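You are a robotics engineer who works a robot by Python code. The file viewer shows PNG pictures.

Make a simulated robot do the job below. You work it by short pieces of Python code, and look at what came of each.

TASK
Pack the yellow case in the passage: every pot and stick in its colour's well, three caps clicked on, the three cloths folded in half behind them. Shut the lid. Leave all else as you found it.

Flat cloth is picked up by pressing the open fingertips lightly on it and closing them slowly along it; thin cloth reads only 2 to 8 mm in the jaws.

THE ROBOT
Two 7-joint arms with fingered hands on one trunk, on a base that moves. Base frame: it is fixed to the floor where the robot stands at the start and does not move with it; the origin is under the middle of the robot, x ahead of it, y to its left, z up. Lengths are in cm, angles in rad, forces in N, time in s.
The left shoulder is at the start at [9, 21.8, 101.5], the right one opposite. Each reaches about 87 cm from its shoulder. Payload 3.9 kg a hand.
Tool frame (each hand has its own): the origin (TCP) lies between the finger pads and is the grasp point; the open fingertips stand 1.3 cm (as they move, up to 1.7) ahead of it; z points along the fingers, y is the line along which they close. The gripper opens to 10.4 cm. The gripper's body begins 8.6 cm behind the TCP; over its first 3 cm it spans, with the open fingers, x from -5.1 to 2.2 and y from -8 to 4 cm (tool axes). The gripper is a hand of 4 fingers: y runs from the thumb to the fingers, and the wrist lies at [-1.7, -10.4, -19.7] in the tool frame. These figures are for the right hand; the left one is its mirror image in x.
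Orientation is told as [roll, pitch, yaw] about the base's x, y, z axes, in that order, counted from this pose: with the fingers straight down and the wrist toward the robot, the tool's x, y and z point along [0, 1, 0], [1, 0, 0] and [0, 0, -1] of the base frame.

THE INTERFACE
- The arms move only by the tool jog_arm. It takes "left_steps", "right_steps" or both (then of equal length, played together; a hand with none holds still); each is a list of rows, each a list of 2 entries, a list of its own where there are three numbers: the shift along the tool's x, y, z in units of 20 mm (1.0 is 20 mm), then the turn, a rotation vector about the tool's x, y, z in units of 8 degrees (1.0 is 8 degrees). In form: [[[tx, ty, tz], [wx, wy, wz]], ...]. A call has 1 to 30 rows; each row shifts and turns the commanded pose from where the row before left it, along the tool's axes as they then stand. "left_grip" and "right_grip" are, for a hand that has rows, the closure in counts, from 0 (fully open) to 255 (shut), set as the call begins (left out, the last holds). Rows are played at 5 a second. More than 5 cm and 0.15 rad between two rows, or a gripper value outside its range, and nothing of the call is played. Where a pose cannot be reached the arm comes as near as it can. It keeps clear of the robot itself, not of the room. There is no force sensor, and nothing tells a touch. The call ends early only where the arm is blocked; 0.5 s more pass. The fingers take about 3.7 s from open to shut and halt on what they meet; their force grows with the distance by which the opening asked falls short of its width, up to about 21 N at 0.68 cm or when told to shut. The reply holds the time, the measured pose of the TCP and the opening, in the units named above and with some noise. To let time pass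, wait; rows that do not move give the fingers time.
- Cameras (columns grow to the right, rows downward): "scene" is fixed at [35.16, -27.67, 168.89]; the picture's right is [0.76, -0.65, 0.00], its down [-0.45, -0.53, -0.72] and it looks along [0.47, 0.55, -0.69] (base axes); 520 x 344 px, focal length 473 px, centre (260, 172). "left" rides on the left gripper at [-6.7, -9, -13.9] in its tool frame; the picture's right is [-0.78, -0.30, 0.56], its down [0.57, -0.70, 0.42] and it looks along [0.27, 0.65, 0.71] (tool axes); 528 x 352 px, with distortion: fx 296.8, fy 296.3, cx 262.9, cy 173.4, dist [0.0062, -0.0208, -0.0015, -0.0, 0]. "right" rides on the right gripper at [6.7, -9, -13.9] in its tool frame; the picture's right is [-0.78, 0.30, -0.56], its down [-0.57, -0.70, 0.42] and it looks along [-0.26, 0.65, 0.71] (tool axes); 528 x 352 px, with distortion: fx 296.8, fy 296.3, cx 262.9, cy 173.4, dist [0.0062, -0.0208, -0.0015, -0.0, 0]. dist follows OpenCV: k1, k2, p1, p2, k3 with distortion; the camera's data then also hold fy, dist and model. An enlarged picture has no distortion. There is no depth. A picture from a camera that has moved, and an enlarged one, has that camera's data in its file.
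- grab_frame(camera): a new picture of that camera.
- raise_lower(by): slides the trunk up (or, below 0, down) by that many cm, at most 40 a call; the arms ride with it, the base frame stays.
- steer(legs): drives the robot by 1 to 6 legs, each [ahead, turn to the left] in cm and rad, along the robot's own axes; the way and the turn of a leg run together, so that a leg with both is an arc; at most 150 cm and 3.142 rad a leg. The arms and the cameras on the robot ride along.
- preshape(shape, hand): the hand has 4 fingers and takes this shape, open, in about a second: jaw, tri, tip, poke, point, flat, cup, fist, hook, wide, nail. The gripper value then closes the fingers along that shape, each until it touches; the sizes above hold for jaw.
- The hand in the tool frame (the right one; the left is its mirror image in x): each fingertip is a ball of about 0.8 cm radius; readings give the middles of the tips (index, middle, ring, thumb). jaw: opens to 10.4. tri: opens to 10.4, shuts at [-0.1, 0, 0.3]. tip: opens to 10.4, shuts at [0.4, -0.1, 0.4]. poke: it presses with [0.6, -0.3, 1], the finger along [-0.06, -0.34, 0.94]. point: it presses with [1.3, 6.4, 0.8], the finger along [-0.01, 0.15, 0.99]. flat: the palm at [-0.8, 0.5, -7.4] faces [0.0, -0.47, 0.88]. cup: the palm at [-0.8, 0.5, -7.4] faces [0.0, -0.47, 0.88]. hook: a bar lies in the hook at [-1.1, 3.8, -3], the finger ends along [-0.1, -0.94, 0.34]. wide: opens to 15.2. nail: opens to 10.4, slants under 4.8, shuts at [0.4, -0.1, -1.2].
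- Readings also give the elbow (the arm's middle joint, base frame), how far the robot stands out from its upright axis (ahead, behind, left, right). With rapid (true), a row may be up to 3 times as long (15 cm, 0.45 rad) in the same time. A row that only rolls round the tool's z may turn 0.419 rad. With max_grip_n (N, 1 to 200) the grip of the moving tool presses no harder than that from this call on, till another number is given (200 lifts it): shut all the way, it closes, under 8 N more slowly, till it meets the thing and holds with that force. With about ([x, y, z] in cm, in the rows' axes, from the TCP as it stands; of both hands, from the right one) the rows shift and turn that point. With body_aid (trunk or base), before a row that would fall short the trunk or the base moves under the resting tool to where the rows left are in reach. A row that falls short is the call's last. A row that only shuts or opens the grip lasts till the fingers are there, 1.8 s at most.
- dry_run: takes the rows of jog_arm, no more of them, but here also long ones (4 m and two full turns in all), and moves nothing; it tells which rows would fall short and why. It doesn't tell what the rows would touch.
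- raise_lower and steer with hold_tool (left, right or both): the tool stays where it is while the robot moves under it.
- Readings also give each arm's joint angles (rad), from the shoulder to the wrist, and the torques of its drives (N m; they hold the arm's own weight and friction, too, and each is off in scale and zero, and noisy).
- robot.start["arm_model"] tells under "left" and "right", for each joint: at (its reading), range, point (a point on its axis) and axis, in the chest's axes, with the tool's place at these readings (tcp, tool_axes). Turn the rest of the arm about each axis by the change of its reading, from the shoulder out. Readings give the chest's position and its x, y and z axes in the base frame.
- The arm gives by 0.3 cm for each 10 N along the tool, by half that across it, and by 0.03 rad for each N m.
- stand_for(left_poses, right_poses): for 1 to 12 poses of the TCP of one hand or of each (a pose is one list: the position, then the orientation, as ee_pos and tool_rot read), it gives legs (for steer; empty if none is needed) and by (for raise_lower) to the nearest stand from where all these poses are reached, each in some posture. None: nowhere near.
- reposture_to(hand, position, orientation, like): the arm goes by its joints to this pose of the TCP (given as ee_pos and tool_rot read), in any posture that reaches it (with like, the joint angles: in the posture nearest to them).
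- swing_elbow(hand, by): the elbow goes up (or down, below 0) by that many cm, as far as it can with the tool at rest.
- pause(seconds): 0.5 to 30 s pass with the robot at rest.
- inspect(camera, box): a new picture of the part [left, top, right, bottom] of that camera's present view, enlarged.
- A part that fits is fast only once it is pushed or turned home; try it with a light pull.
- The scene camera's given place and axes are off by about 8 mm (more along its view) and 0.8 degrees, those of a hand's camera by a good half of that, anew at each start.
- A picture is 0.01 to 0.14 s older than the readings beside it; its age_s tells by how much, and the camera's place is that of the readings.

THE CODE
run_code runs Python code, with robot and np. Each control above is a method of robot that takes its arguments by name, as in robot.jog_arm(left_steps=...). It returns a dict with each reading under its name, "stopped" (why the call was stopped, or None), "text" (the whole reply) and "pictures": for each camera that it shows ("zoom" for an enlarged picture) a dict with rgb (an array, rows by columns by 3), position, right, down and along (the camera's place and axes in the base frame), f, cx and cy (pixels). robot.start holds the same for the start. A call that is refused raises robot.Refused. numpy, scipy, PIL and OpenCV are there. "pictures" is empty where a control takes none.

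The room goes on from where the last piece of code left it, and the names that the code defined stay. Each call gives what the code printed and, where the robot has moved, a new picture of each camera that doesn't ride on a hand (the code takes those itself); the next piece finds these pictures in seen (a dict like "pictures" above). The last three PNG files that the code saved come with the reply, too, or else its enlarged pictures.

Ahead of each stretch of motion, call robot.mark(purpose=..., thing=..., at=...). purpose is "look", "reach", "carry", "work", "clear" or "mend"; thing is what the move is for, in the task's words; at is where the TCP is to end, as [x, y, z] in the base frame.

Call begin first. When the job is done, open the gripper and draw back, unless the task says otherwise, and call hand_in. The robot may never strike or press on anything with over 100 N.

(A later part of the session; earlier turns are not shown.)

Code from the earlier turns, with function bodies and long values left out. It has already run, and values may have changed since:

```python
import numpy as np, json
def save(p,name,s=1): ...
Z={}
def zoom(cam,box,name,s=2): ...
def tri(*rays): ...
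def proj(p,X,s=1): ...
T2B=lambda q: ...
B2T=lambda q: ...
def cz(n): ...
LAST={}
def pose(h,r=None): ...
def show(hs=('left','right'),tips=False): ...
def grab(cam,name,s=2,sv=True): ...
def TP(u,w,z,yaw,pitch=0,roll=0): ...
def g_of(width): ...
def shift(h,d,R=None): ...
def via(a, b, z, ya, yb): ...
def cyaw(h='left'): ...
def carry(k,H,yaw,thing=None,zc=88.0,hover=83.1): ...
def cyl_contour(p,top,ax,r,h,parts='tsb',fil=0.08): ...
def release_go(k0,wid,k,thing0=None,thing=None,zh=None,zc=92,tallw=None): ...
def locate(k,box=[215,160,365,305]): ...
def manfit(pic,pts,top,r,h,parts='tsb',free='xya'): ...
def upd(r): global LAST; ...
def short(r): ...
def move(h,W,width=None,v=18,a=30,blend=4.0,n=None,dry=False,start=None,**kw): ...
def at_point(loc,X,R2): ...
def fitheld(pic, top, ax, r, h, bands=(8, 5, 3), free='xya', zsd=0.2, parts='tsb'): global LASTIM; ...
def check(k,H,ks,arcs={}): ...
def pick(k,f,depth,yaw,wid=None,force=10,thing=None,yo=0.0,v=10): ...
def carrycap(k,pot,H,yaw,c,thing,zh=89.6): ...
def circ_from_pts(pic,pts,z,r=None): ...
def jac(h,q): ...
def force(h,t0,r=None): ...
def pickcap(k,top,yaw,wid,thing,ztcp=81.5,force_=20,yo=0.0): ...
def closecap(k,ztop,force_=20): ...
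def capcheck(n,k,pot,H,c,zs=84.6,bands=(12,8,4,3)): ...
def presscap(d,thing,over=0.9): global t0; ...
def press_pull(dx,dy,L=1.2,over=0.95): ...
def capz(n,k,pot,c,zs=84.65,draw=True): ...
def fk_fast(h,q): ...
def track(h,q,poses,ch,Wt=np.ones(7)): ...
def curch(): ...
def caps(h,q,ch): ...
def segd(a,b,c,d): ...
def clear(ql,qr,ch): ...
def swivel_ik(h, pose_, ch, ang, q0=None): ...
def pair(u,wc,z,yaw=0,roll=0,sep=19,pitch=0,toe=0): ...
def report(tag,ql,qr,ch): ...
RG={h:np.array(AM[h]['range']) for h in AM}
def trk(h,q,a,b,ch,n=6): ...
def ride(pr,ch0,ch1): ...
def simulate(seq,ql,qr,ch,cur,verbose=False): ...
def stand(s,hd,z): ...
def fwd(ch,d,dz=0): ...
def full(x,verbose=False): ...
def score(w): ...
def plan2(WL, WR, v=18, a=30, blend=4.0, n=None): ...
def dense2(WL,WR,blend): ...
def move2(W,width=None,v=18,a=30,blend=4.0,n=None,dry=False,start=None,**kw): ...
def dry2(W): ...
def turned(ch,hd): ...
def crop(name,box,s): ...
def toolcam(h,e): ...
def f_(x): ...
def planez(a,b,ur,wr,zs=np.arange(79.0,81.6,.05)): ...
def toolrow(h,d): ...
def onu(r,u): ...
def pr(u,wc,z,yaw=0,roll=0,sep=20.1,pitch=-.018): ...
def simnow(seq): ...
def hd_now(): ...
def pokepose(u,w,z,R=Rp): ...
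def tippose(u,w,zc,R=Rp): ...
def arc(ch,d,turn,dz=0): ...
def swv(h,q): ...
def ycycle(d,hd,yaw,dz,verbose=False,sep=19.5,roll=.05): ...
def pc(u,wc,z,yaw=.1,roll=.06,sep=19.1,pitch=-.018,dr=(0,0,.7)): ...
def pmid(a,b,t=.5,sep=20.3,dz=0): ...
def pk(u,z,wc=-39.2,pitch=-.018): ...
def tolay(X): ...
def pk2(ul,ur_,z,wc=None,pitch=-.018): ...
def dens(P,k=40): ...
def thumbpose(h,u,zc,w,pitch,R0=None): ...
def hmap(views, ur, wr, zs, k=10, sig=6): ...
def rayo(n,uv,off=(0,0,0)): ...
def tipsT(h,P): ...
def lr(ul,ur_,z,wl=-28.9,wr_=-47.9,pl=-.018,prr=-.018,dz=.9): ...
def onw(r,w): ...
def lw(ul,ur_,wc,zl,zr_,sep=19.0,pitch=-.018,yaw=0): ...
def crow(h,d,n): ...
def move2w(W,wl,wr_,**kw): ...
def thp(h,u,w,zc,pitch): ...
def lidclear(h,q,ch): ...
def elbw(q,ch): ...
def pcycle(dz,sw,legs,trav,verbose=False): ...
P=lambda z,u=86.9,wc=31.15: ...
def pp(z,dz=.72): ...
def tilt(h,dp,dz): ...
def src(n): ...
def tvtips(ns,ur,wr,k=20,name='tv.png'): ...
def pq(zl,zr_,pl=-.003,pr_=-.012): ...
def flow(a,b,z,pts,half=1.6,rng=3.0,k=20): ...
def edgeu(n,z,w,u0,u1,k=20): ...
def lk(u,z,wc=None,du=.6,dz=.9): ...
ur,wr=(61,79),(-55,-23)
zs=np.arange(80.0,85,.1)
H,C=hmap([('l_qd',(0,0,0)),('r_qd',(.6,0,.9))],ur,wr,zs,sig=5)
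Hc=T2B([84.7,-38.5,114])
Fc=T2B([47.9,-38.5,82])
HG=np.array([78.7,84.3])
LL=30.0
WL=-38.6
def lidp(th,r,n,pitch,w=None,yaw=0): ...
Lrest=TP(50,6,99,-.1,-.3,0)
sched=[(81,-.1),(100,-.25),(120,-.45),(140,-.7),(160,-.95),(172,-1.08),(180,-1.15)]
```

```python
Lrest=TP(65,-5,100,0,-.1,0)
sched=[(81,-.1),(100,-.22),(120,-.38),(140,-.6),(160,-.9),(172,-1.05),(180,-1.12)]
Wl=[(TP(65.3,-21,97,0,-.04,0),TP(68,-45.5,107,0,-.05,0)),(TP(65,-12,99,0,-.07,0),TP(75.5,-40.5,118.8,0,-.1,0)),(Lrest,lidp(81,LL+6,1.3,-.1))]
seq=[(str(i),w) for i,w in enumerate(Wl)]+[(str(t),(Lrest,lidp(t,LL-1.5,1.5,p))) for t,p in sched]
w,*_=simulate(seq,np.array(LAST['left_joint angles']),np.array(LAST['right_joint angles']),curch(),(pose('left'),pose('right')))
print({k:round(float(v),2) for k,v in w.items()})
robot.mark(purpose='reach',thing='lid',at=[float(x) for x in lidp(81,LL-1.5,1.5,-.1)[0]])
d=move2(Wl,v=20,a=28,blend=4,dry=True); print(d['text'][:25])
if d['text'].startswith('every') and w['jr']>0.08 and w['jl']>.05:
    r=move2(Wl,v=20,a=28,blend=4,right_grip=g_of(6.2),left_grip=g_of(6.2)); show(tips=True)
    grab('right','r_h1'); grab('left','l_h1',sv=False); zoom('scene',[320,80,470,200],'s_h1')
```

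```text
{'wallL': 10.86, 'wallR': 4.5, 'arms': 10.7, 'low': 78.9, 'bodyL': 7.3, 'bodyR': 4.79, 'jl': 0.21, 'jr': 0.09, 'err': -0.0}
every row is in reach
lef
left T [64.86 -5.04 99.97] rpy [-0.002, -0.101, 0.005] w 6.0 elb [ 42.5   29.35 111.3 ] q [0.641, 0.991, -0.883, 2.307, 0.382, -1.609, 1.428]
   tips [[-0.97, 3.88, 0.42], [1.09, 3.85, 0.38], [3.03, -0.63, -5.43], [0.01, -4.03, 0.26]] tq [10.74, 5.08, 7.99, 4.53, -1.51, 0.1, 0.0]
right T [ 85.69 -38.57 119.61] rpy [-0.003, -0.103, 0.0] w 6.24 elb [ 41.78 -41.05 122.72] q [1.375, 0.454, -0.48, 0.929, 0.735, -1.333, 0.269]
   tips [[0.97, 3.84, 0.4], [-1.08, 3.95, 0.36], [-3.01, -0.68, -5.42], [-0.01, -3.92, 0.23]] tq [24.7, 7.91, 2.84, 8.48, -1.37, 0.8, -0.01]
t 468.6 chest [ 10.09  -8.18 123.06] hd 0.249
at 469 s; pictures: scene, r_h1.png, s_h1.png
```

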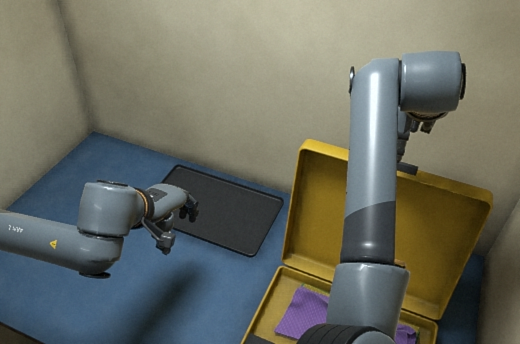

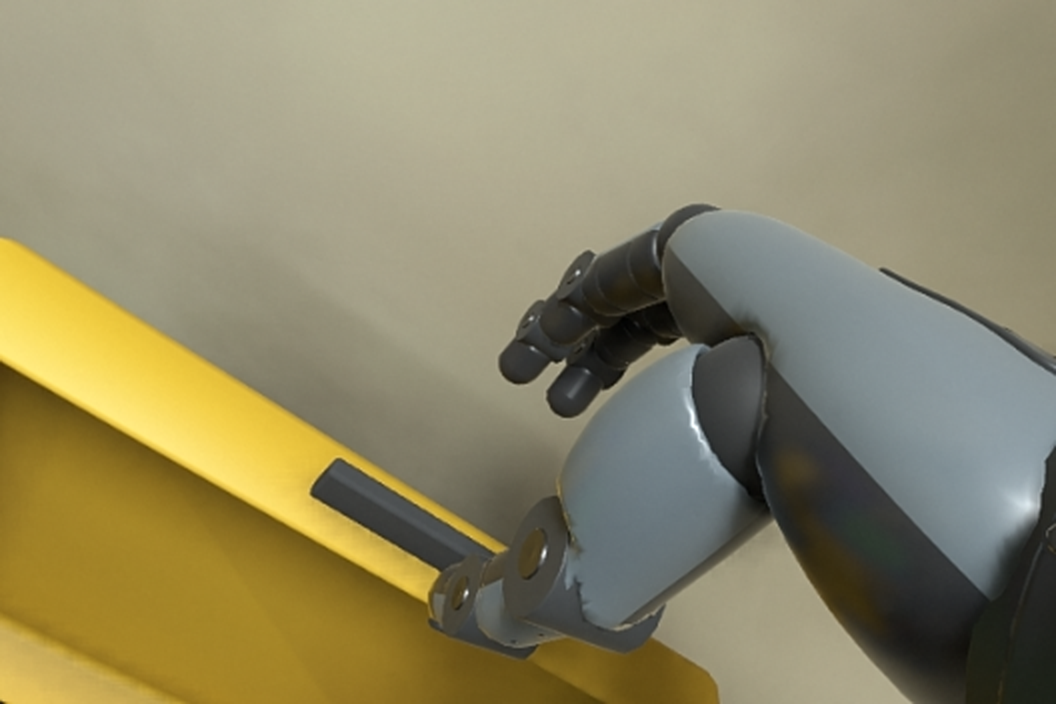

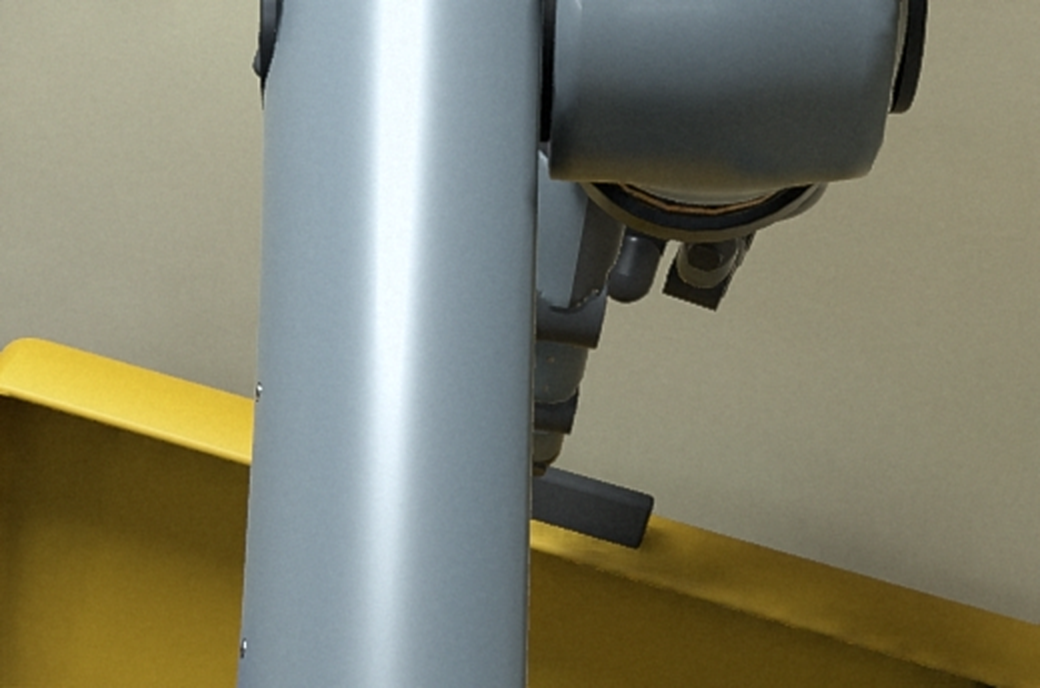

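```python
for nm,a,b in [('h bottom front',(241,318),(311,493)),('h top back',(272,216),(338,459))]:
    X,e=tri(rayo('s_h',a,(-.6,0,-.9)),rayo('r_h1',b)); print(nm,B2T(X),e)
def line2(n,pts,off=(0,0,0)):
    out=[]
    for uv in pts:
        o,d=rayo(n,uv,off); o,d=B2T(o),B2T(d); out.append((o[[0,2]],d[[0,2]]/np.linalg.norm(d[[0,2]])))
    return out[0][0],np.mean([x[1] for x in out],0)
def x2(A,B):
    t=np.linalg.solve(np.c_[A[1],-B[1]],B[0]-A[0]); return A[0]+t[0]*A[1]
for off in[(0,0,0),(-.6,0,-.9)]:
  for nm,a,b in [('rim',[(240,375),(700,510)],[(240,497),(420,597)]),('outer',[(240,242),(800,402)],[(240,388),(480,537)])]:
    x=x2(line2('s_h',a,off),line2('r_h1',b)); v=x-HG; print(nm,x,'r',np.linalg.norm(v).round(2),'th',np.degrees(np.arctan2(v[1],v[0])).round(1))
# hand-camera only, with earlier view r2
zoom('right',[100,190,290,320],'r_h1z'); save(Z['r2_lid'],'r2_lid.png',2)
```

```text
h bottom front [ 84.49 -34.49 114.16] [0.06, 0.06]
h top back [ 85.18 -34.49 115.68] [0.09, 0.09]
rim [ 84.18 111.92] r 28.16 th 78.8
outer [ 87.99 111.3 ] r 28.55 th 71.0
rim [ 83.23 114.2 ] r 30.24 th 81.4
outer [ 86.37 114.07] r 30.74 th 75.5
at 469 s; pictures: r_h1z.png, r2_lid.png
```

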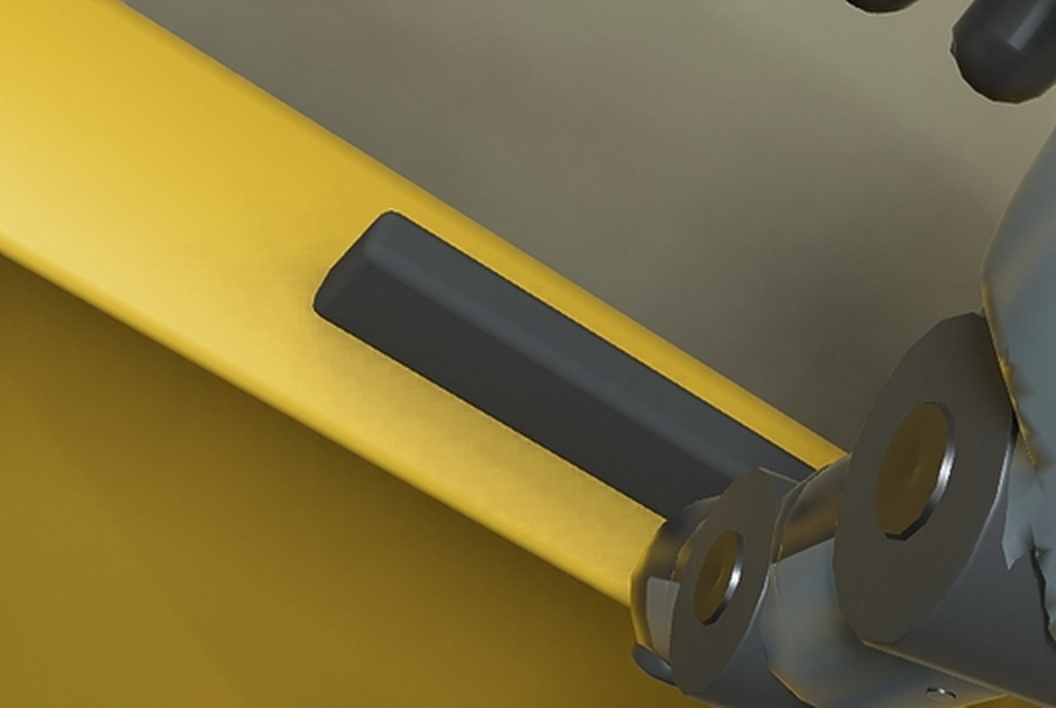

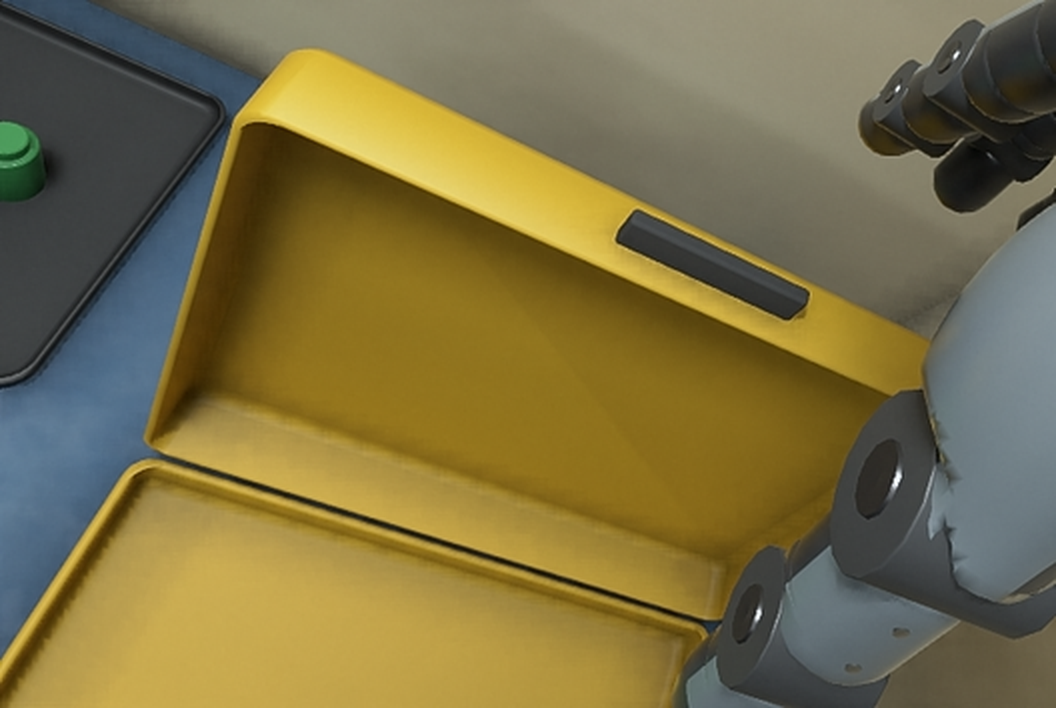

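```python
LL=30.2
r=move('right',[lidp(81,LL-1.4,1.7,-.1)],v=10,a=20); show(('right',))
TR0=np.array(LAST['right_joint torques']); grab('right','r_h2',sv=False)
robot.mark(purpose='work',thing='lid',at=[float(x) for x in lidp(180,LL-1.4,1.7,-1.12)[0]])
r=move('right',[lidp(85,LL-1.4,1.7,-.12),lidp(89,LL-1.4,1.7,-.15)],v=4,a=10,blend=1); show(('right',),tips=True); print(force('right',TR0))
grab('right','r_h3'); zoom('scene',[260,60,520,344],'s_h3')
```

```text
right T [ 84.85 -38.51 112.46] rpy [0.003, -0.101, 0.0] w 6.24 elb [ 40.2  -42.61 117.4 ] q [1.189, 0.459, -0.478, 1.084, 0.675, -1.281, 0.318]
t 470.4 chest [ 10.1   -8.18 123.06] hd 0.249
right T [ 80.94 -38.62 113.08] rpy [0.0, -0.145, -0.001] w 6.3 elb [ 37.41 -45.8  114.29] q [1.035, 0.546, -0.445, 1.391, 0.644, -1.353, 0.401]
   tips [[0.97, 3.84, 0.4], [-1.04, 3.85, 0.36], [-3.01, -0.68, -5.42], [-0.01, -3.92, 0.23]] tq [22.33, 7.65, 4.03, 7.16, -1.1, 0.23, -0.05]
t 472.3 chest [ 10.14  -8.17 123.2 ] hd 0.249
[0.37 0.38 2.76]
at 472 s; pictures: scene, r_h3.png, s_h3.png
```

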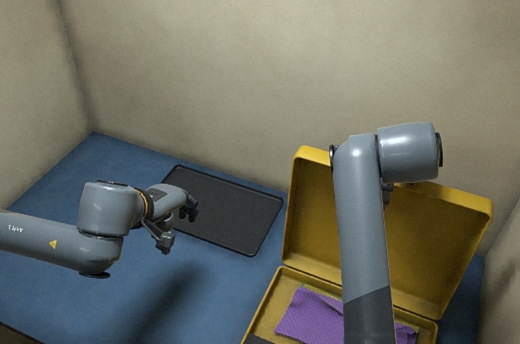

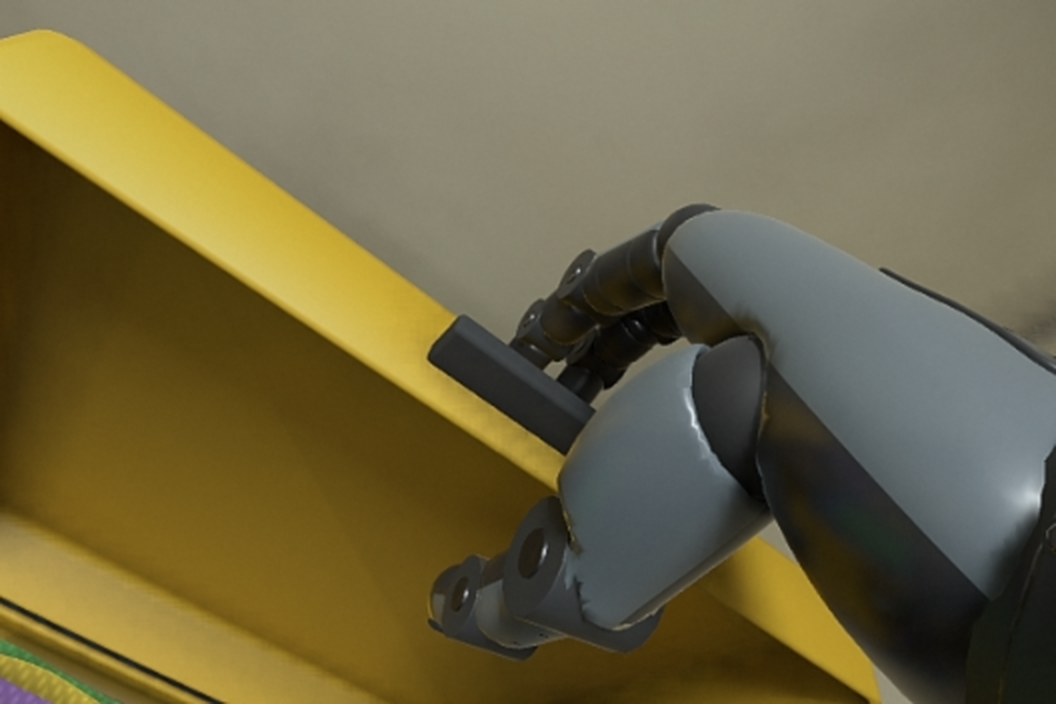

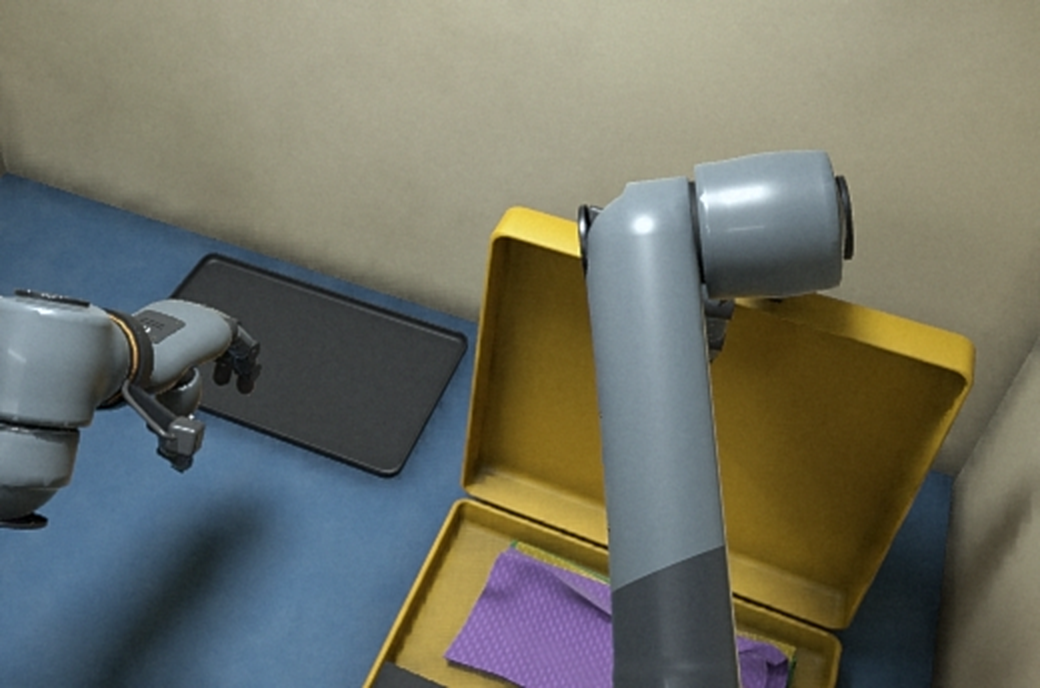

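```python
pit=lambda t: float(np.interp(t,[81,100,120,140,160,172,180],[-.1,-.22,-.38,-.58,-.88,-1.05,-1.12]))
Wa=[lidp(t,LL-1.4,1.7,pit(t)) for t in (97,105,113,121,129,137)]
d=move('right',Wa,v=10,a=15,blend=2,dry=True); print(d['text'][:25])
if d['text'].startswith('every'):
    r=move('right',Wa,v=10,a=15,blend=2); show(('right',),tips=True)
    print(clear(np.array(LAST['left_joint angles']),np.array(LAST['right_joint angles']),curch()))
    grab('right','r_h4'); grab('left','l_h4'); zoom('scene',[220,120,520,344],'s_h4')
```

```text
every row is in reach
rig
right T [ 58.54 -38.64 105.39] rpy [-0.004, -0.556, -0.001] w 6.42 elb [ 10.   -48.39  99.7 ] q [-0.058, 0.654, -0.253, 2.429, 0.129, -0.986, 0.541]
   tips [[1.0, 3.82, 0.54], [-1.04, 3.85, 0.36], [-3.01, -0.68, -5.42], [-0.01, -3.92, 0.23]] tq [7.76, 5.67, 2.16, 8.29, -0.75, 0.58, 0.04]
t 476.2 chest [ 10.01  -8.18 123.19] hd 0.249
{'wallL': (np.float64(10.801065085687192), 'elb'), 'wallR': (np.float64(7.842052527610086), 'elb'), 'arms': (np.float64(18.56615919215821), 'cam/cam'), 'low': (np.float64(92.17884458270906), 'elb'), 'bodyL': (np.float64(10.672736598021821), ''), 'bodyR': (np.float64(9.411186594866034), '')}
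at 476 s; pictures: scene, r_h4.png, l_h4.png, s_h4.png
```

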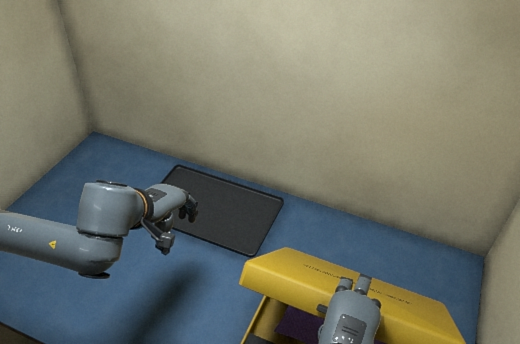

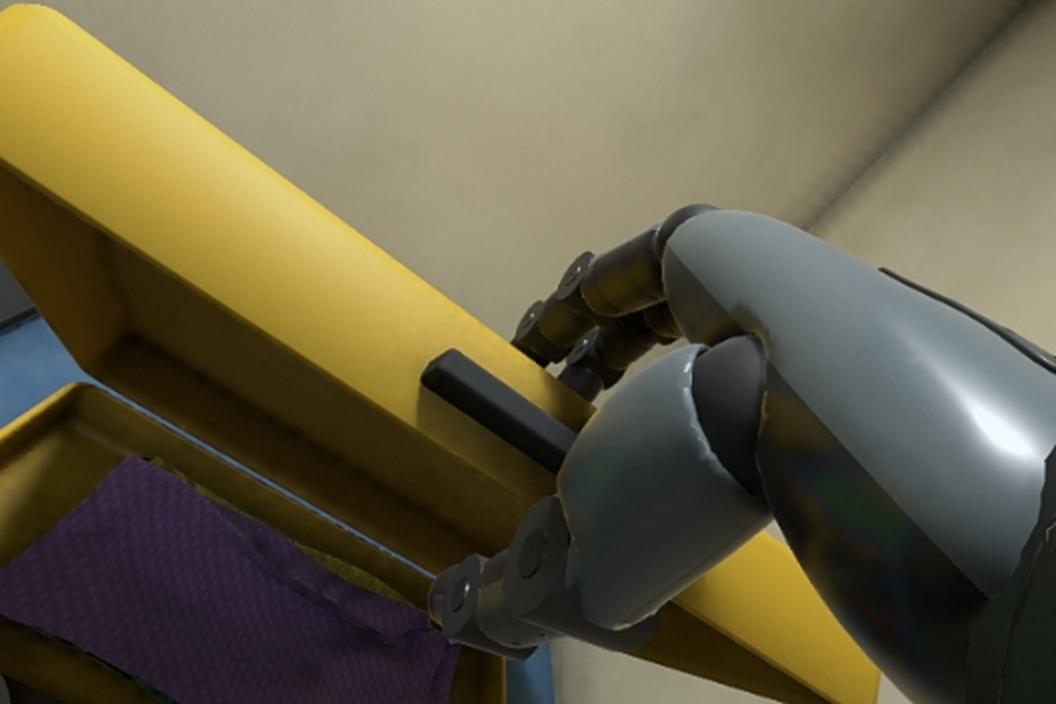

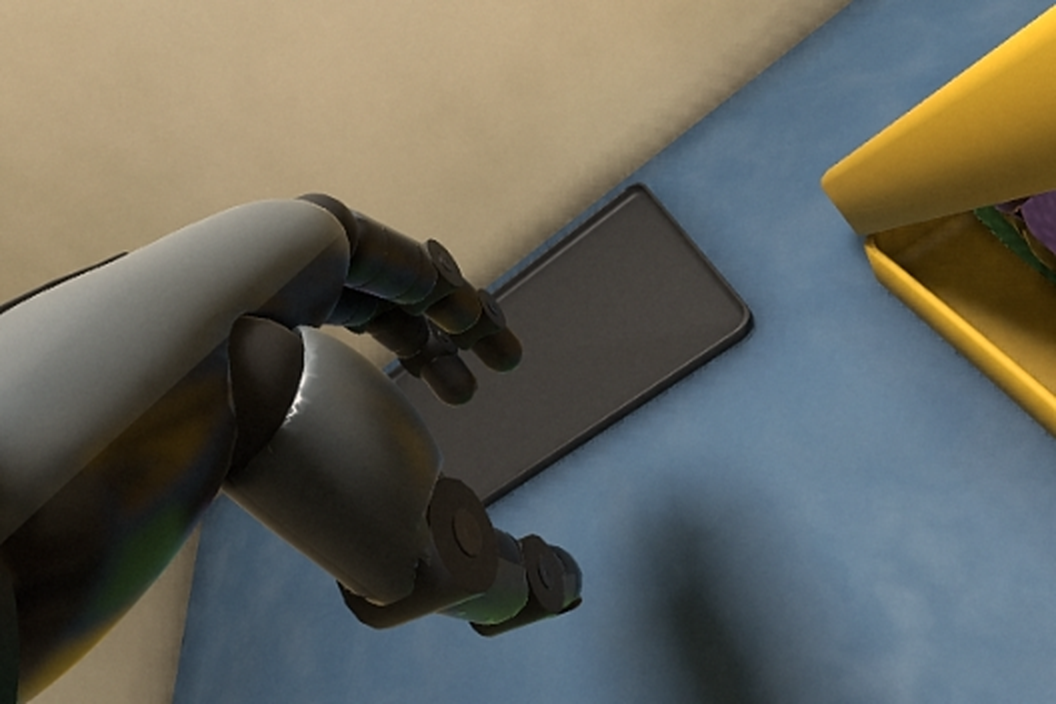

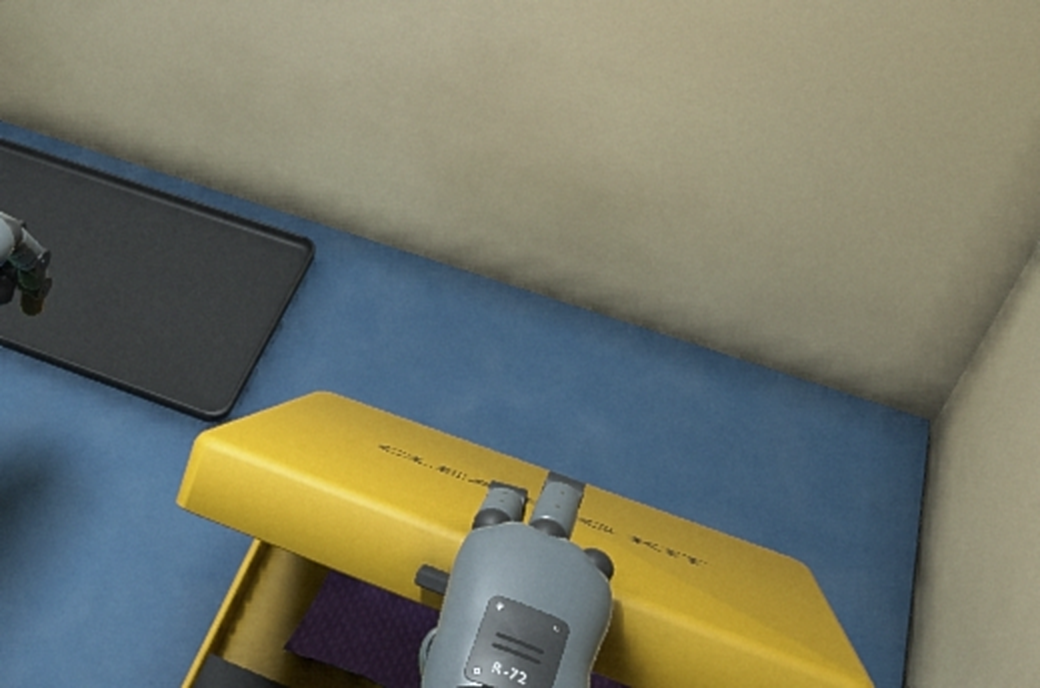

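```python
ftip=np.array([1.0,3.83,.45])
def lidf(th,pitch,rf=None,nf=5.28):
    p,R=lidp(th,LL-2.8 if rf is None else rf,nf,pitch); return (p-R@(ftip*[0,1,1]),R)
print(B2T(lidf(137,-.556)[0]))
Wa=[lidf(t,p) for t,p in((144,-.64),(151,-.72),(158,-.78),(165,-.82))]
cl=pose('left')
w,*_=simulate([(str(i),(cl,x)) for i,x in enumerate(Wa+[lidf(173,-.84),lidf(181,-.84)])],np.array(LAST['left_joint angles']),np.array(LAST['right_joint angles']),curch(),(pose('left'),pose('right')))
print({k:round(float(v),2) for k,v in w.items()})
d=move('right',Wa,v=8,a=15,blend=2,dry=True); print(d['text'][:200])
if d['text'].startswith('every'):
    r=move('right',Wa,v=8,a=15,blend=2); show(('right',),tips=True)
    grab('right','r_h5'); grab('left','l_h5'); zoom('scene',[200,200,440,344],'s_h5')
```

```text
[ 58.77 -38.6  105.21]
{'wallL': 10.81, 'wallR': 10.63, 'arms': 20.41, 'low': 85.28, 'bodyL': 10.67, 'bodyR': 5.71, 'jl': 0.21, 'jr': 0.07, 'err': -0.0}
every row is in reach
right fingertips at the last pose, as now bent (base frame): [[64.8, -10.0, 96.2], [65.7, -12.0, 96.3], [60.0, -16.9, 97.0], [60.4, -13.4, 90.7]]
right T [ 50.78 -38.63  93.84] rpy [-0.005, -0.815, 0.009] w 6.48 elb [ -5.04 -36.09  99.99] q [-0.634, 0.358, -0.278, 2.285, -0.223, -0.129, 0.394]
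   tips [[1.0, 3.89, 0.51], [-1.1, 3.9, 0.42], [-3.01, -0.68, -5.42], [-0.01, -3.92, 0.23]] tq [0.78, 1.74, 0.67, 12.56, -1.17, 0.98, -0.02]
t 479.2 chest [ 10.05  -8.19 123.19] hd 0.249
at 479 s; pictures: scene, r_h5.png, l_h5.png, s_h5.png
```

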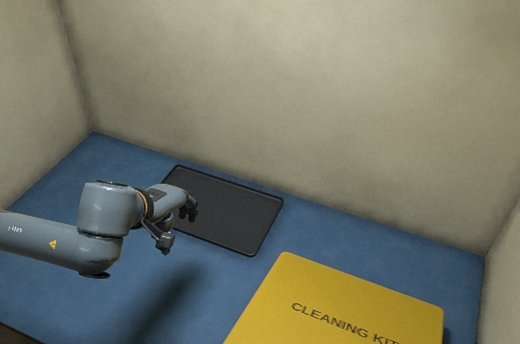

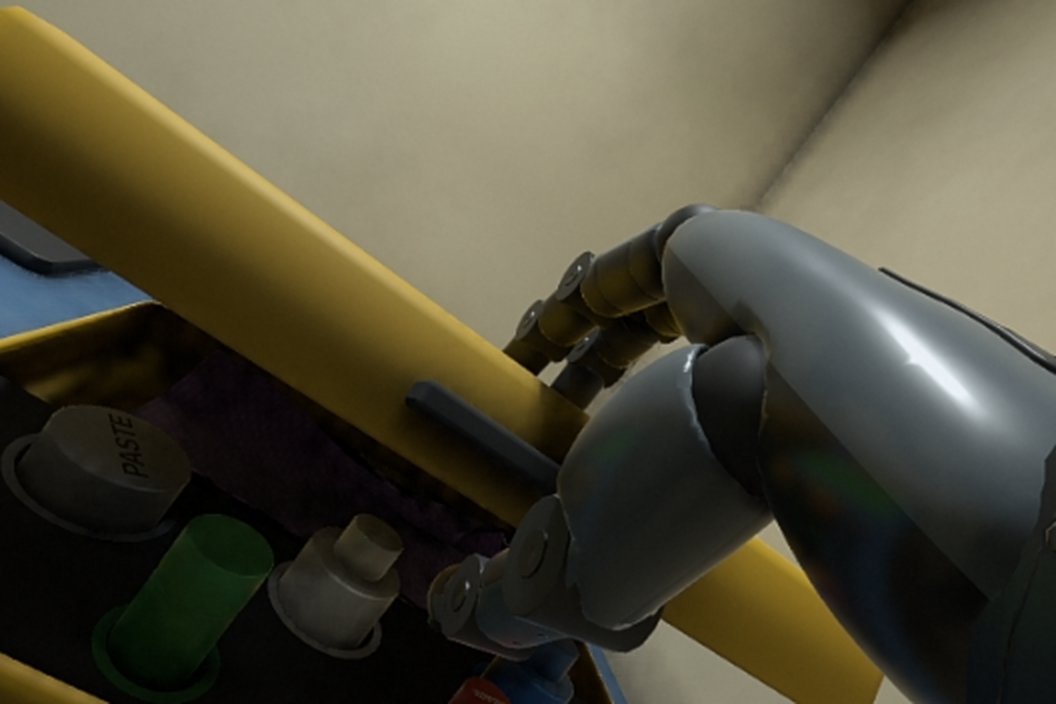

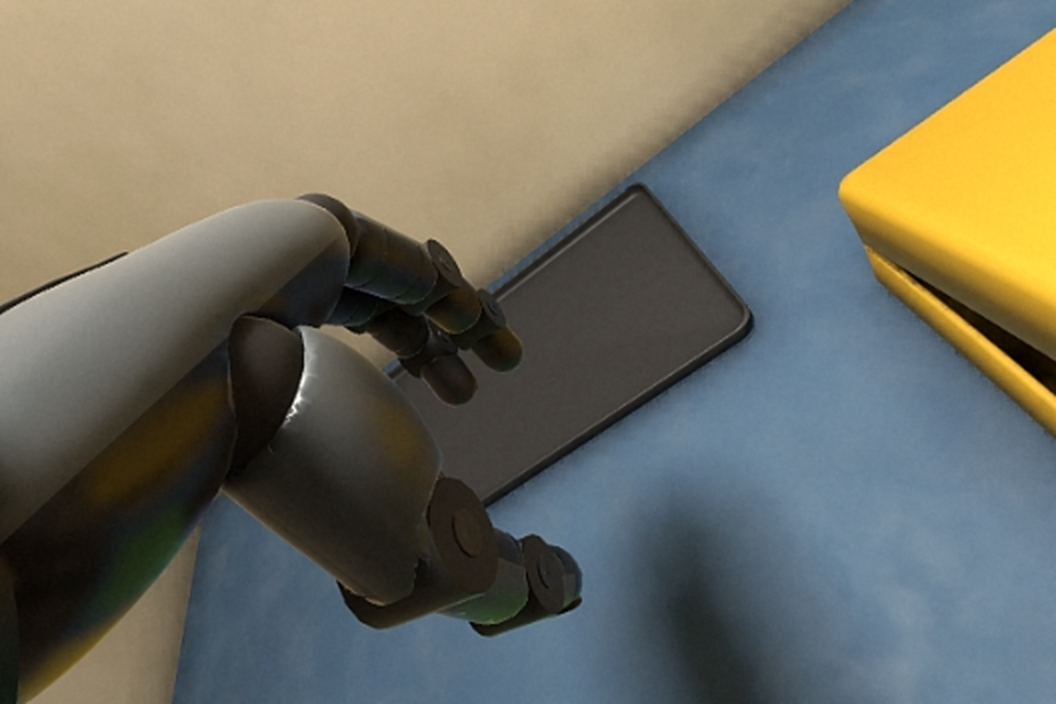

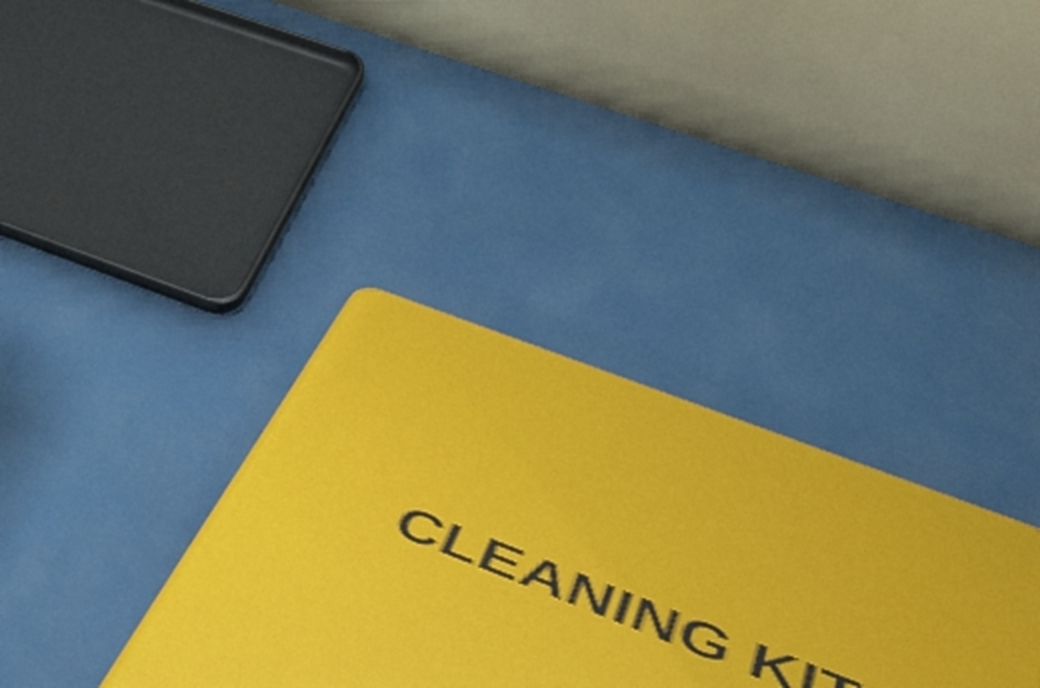

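```python
def lidang(n,pts,r=30.2):
    o,d=line2(n,pts); v=o-HG; b=v@d; t=-b-np.sqrt(b*b-(v@v-r*r)); x=o+t*d; return x.round(2),np.degrees(np.arctan2(*(x-HG)[::-1]))%360
print('rim',lidang('r_h5',[(150,295),(500,518)]),'base top',lidang('r_h5',[(5,654),(100,700)]))
print('rim h4',lidang('r_h4',[(100,228),(500,487)]))
TR0=np.array(LAST['right_joint torques'])
r=move('right',[lidf(171,-.84),lidf(177.5,-.84)],v=5,a=10,blend=2); show(('right',),tips=True); print(force('right',TR0))
grab('right','r_h6'); grab('left','l_h6')
```

```text
rim (array([49.68, 92.64]), np.float64(163.95903465497452)) base top (array([48.5 , 83.93]), np.float64(180.70398279585717))
rim h4 (array([ 57.08, 105.38]), np.float64(135.72374276084204))
right T [ 48.69 -38.62  88.17] rpy [0.009, -0.84, -0.01] w 6.32 elb [ -6.14 -33.11 100.3 ] q [-0.7, 0.272, -0.276, 2.133, -0.227, 0.091, 0.328]
   tips [[1.05, 3.89, 0.31], [-1.1, 3.9, 0.42], [-3.01, -0.68, -5.42], [-0.01, -3.92, 0.23]] tq [-0.07, 0.75, -0.18, 13.21, -1.13, 0.85, 0.0]
t 481.3 chest [ 10.06  -8.19 123.19] hd 0.249
[ 1.92 -1.5  -0.2 ]
at 481 s; pictures: scene, r_h6.png, l_h6.png
```

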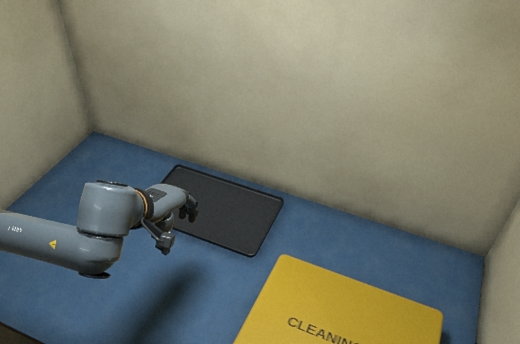

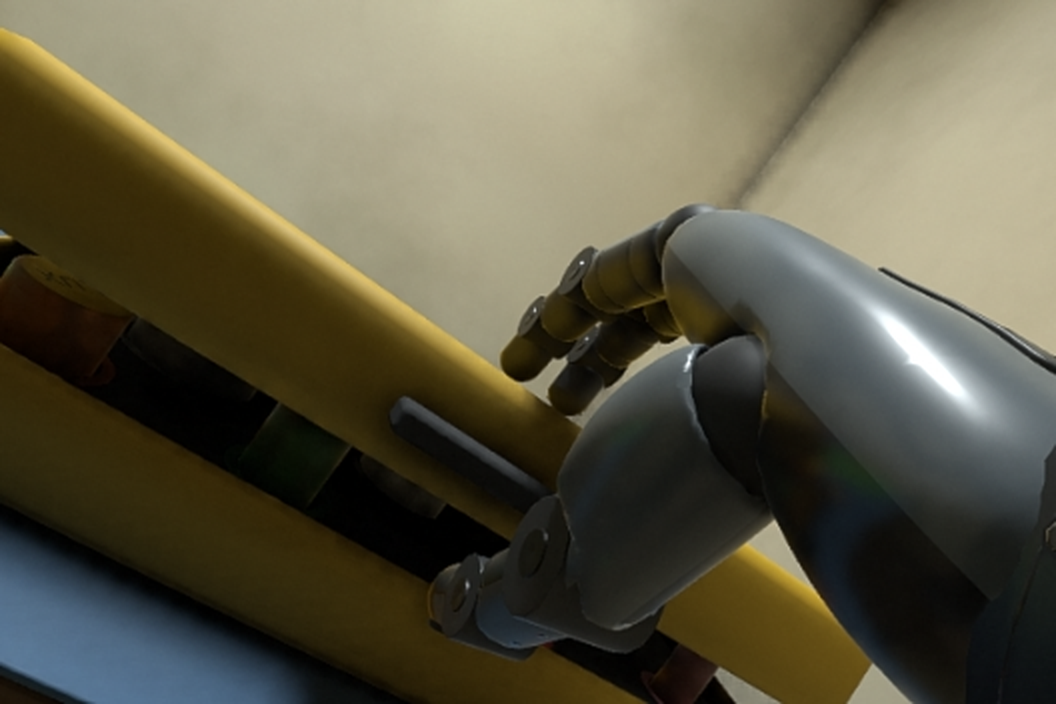

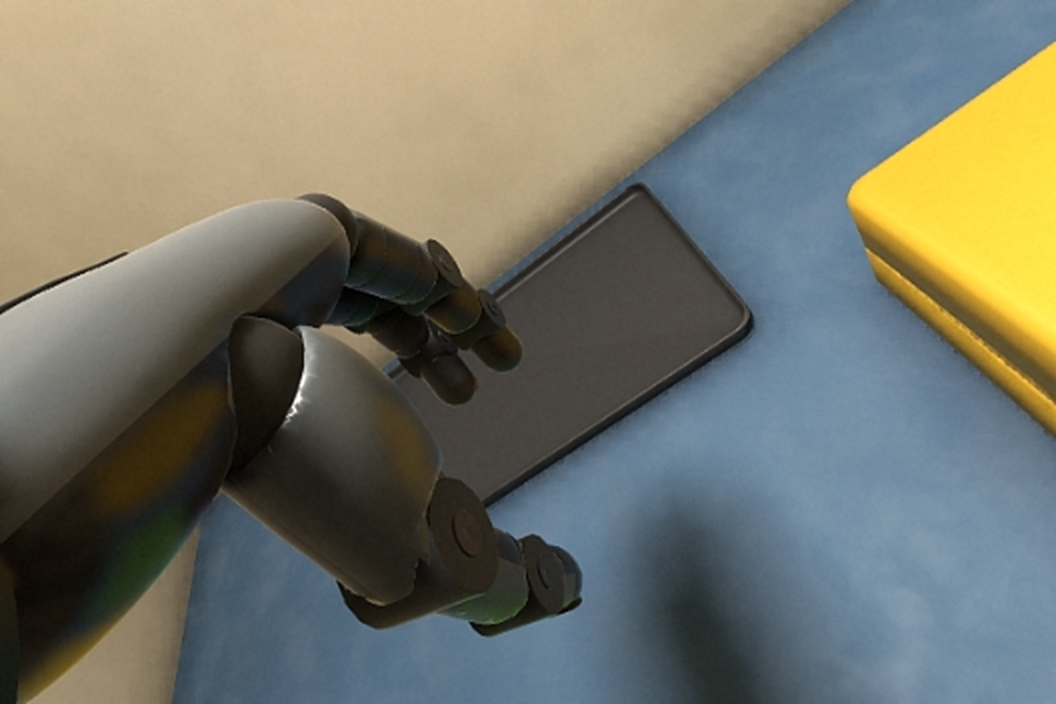

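```python
def zat(n,pts,u=48.5):
    o,d=line2(n,pts); return (o+d*(u-o[0])/d[0])[1]
a,b=zat('r_h6',[(130,312),(500,536)]),zat('r_h6',[(20,355),(420,579)]); print(a,b,'gap',a-b,'table edge',zat('r_h6',[(0,500),(380,692)]))
gap=a-b; dz=gap*(LL-2.8)/LL
r=move('right',[shift('right',[-.25,0,-dz+.05])],v=2.5,a=8); show(('right',),tips=True); print(force('right',TR0))
grab('right','r_h7'); zoom('right',[0,100,230,330],'r_h7z')
```

```text
86.23061163618087 83.9105193203055 gap 2.320092315875371 table edge 80.39255879685311
right T [ 48.46 -38.58  86.18] rpy [0.009, -0.84, -0.01] w 6.32 elb [ -5.86 -32.57 100.1 ] q [-0.693, 0.251, -0.276, 2.07, -0.222, 0.143, 0.307]
   tips [[1.05, 3.89, 0.31], [-1.19, 3.87, 0.33], [-3.01, -0.68, -5.42], [-0.01, -3.92, 0.23]] tq [0.33, 0.71, -0.22, 12.49, -0.97, 0.92, 0.0]
t 482.8 chest [ 10.05  -8.18 123.19] hd 0.249
[ 0.1  -1.59  0.63]
at 483 s; pictures: scene, r_h7.png, r_h7z.png
```

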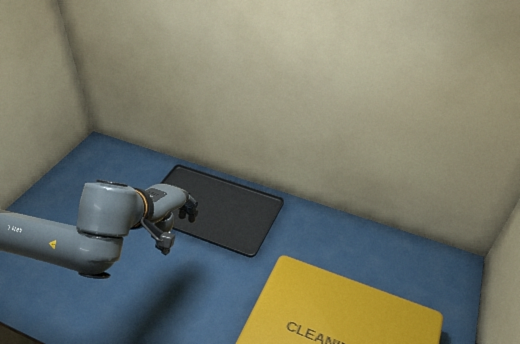

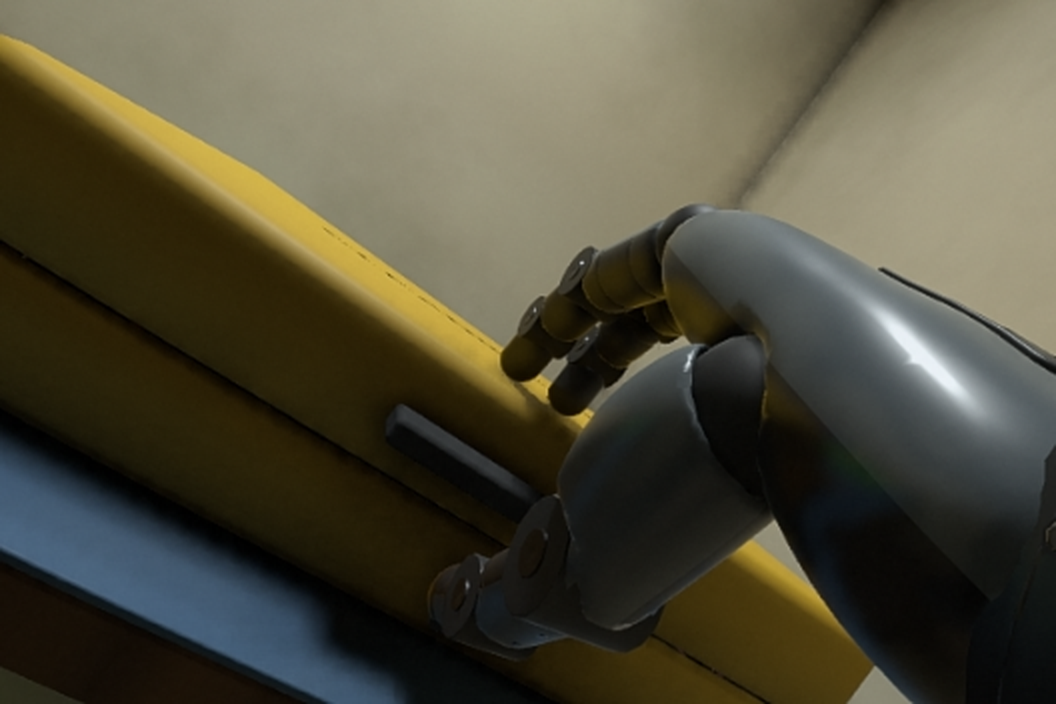

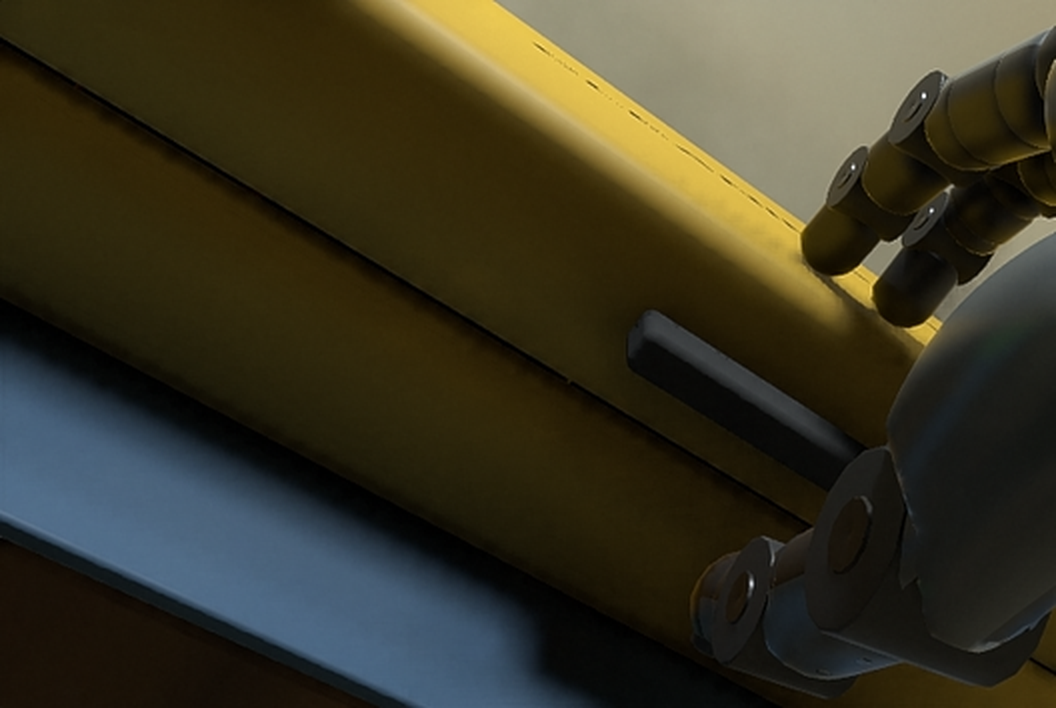

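```python
TR0=np.array(LAST['right_joint torques'])
r=move('right',[shift('right',[0,0,-.45])],v=1.5,a=8); show(('right',),tips=True); print(force('right',TR0))
zoom('right',[0,100,230,330],'r_h8z'); grab('right','r_h8',sv=False)
print('seam',zat('r_h8',[(100,300),(400,478)]))
```

```text
right T [ 48.41 -38.55  85.94] rpy [0.009, -0.847, -0.01] w 6.48 elb [ -5.83 -32.45 100.  ] q [-0.691, 0.246, -0.274, 2.058, -0.22, 0.157, 0.302]
   tips [[1.05, 3.99, 0.45], [-1.17, 3.98, 0.41], [-3.01, -0.68, -5.42], [-0.01, -3.92, 0.23]] tq [-1.68, 1.03, -0.38, 9.74, -0.84, 0.3, -0.04]
t 483.8 chest [  9.98  -8.16 123.2 ] hd 0.249
[ 2.29 -0.33  3.36]
seam 83.84001051602232
at 484 s; pictures: scene, r_h8z.png
```

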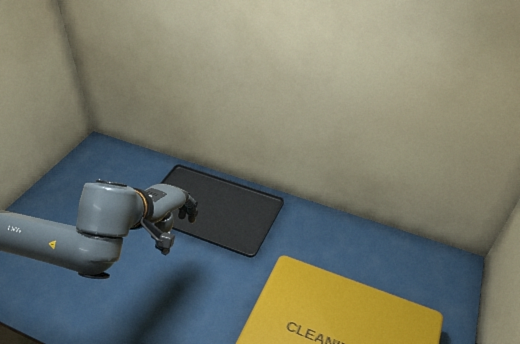

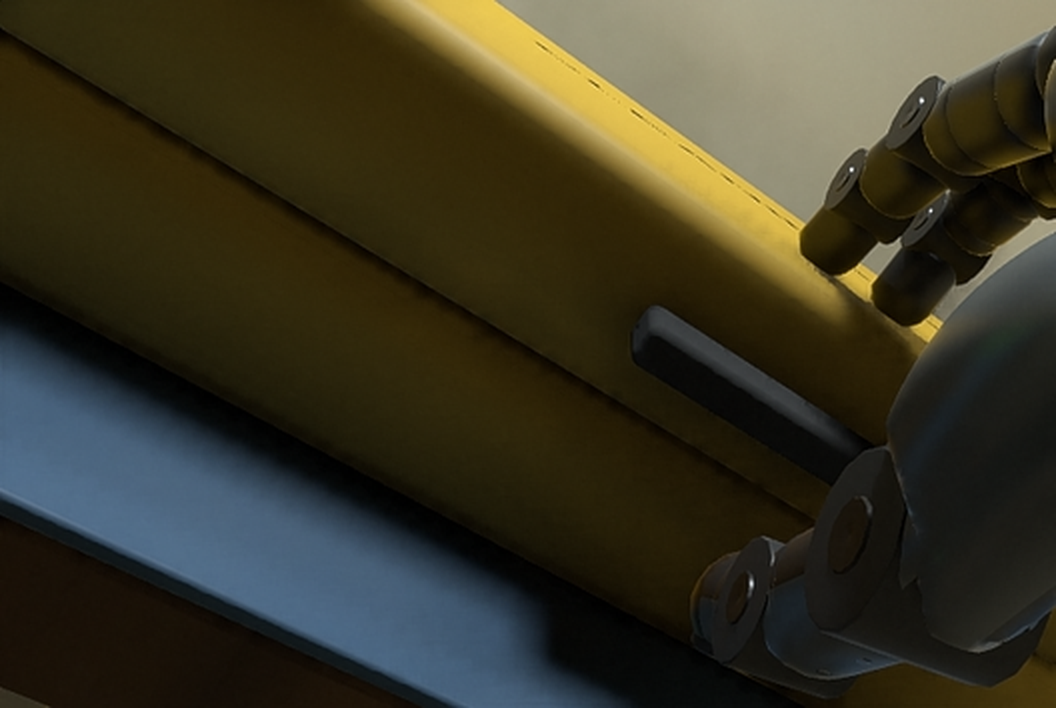

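```python
robot.mark(purpose='clear',thing='lid',at=[float(x) for x in T2B([44.3,-38.6,98.3])])
Wc=[(pose('left'),TP(44.3,-38.6,90.3,0,-.8,0))]
w,*_=simulate([('o',Wc[0])],np.array(LAST['left_joint angles']),np.array(LAST['right_joint angles']),curch(),(pose('left'),pose('right')))
print({k:round(float(v),2) for k,v in w.items()})
d=move2(Wc,v=8,a=20,dry=True); print(d['text'][:25])
if d['text'].startswith('every'):
    r=move2(Wc,v=8,a=20,left_grip=0,right_grip=0); show()
    zoom('right',[0,130,260,352],'r_h9z')
    r=upd(robot.raise_lower(by=8)); show()
    grab('right','r_h9'); grab('left','l_h9')
```

```text
{'wallL': 10.77, 'wallR': 18.23, 'arms': 29.4, 'low': 89.67, 'bodyL': 10.68, 'bodyR': 6.09, 'jl': 0.21, 'jr': 0.23, 'err': -0.0}
every row is in reach
lef
left T [64.86 -4.94 99.94] rpy [-0.002, -0.101, 0.005] w 9.56 elb [ 42.4   29.42 111.4 ] q [0.637, 0.993, -0.885, 2.307, 0.379, -1.607, 1.428]
right T [ 44.37 -38.58  90.06] rpy [-0.005, -0.796, 0.004] w 10.28 elb [-10.09 -33.24 103.81] q [-0.857, 0.342, -0.267, 2.278, -0.237, 0.075, 0.353]
t 485.4 chest [ 10.06  -8.18 123.19] hd 0.249
left T [ 64.88  -4.94 107.89] rpy [-0.002, -0.099, 0.005] w 9.56 elb [ 42.43  29.41 119.4 ] q [0.642, 0.997, -0.888, 2.307, 0.382, -1.607, 1.431]
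right T [ 44.47 -38.58  98.03] rpy [-0.005, -0.798, 0.004] w 10.28 elb [-10.03 -33.29 111.7 ] q [-0.855, 0.342, -0.269, 2.279, -0.234, 0.072, 0.347]
t 487.9 chest [ 10.1   -8.17 131.09] hd 0.249
at 489 s; pictures: scene, r_h9z.png, r_h9.png, l_h9.png
```

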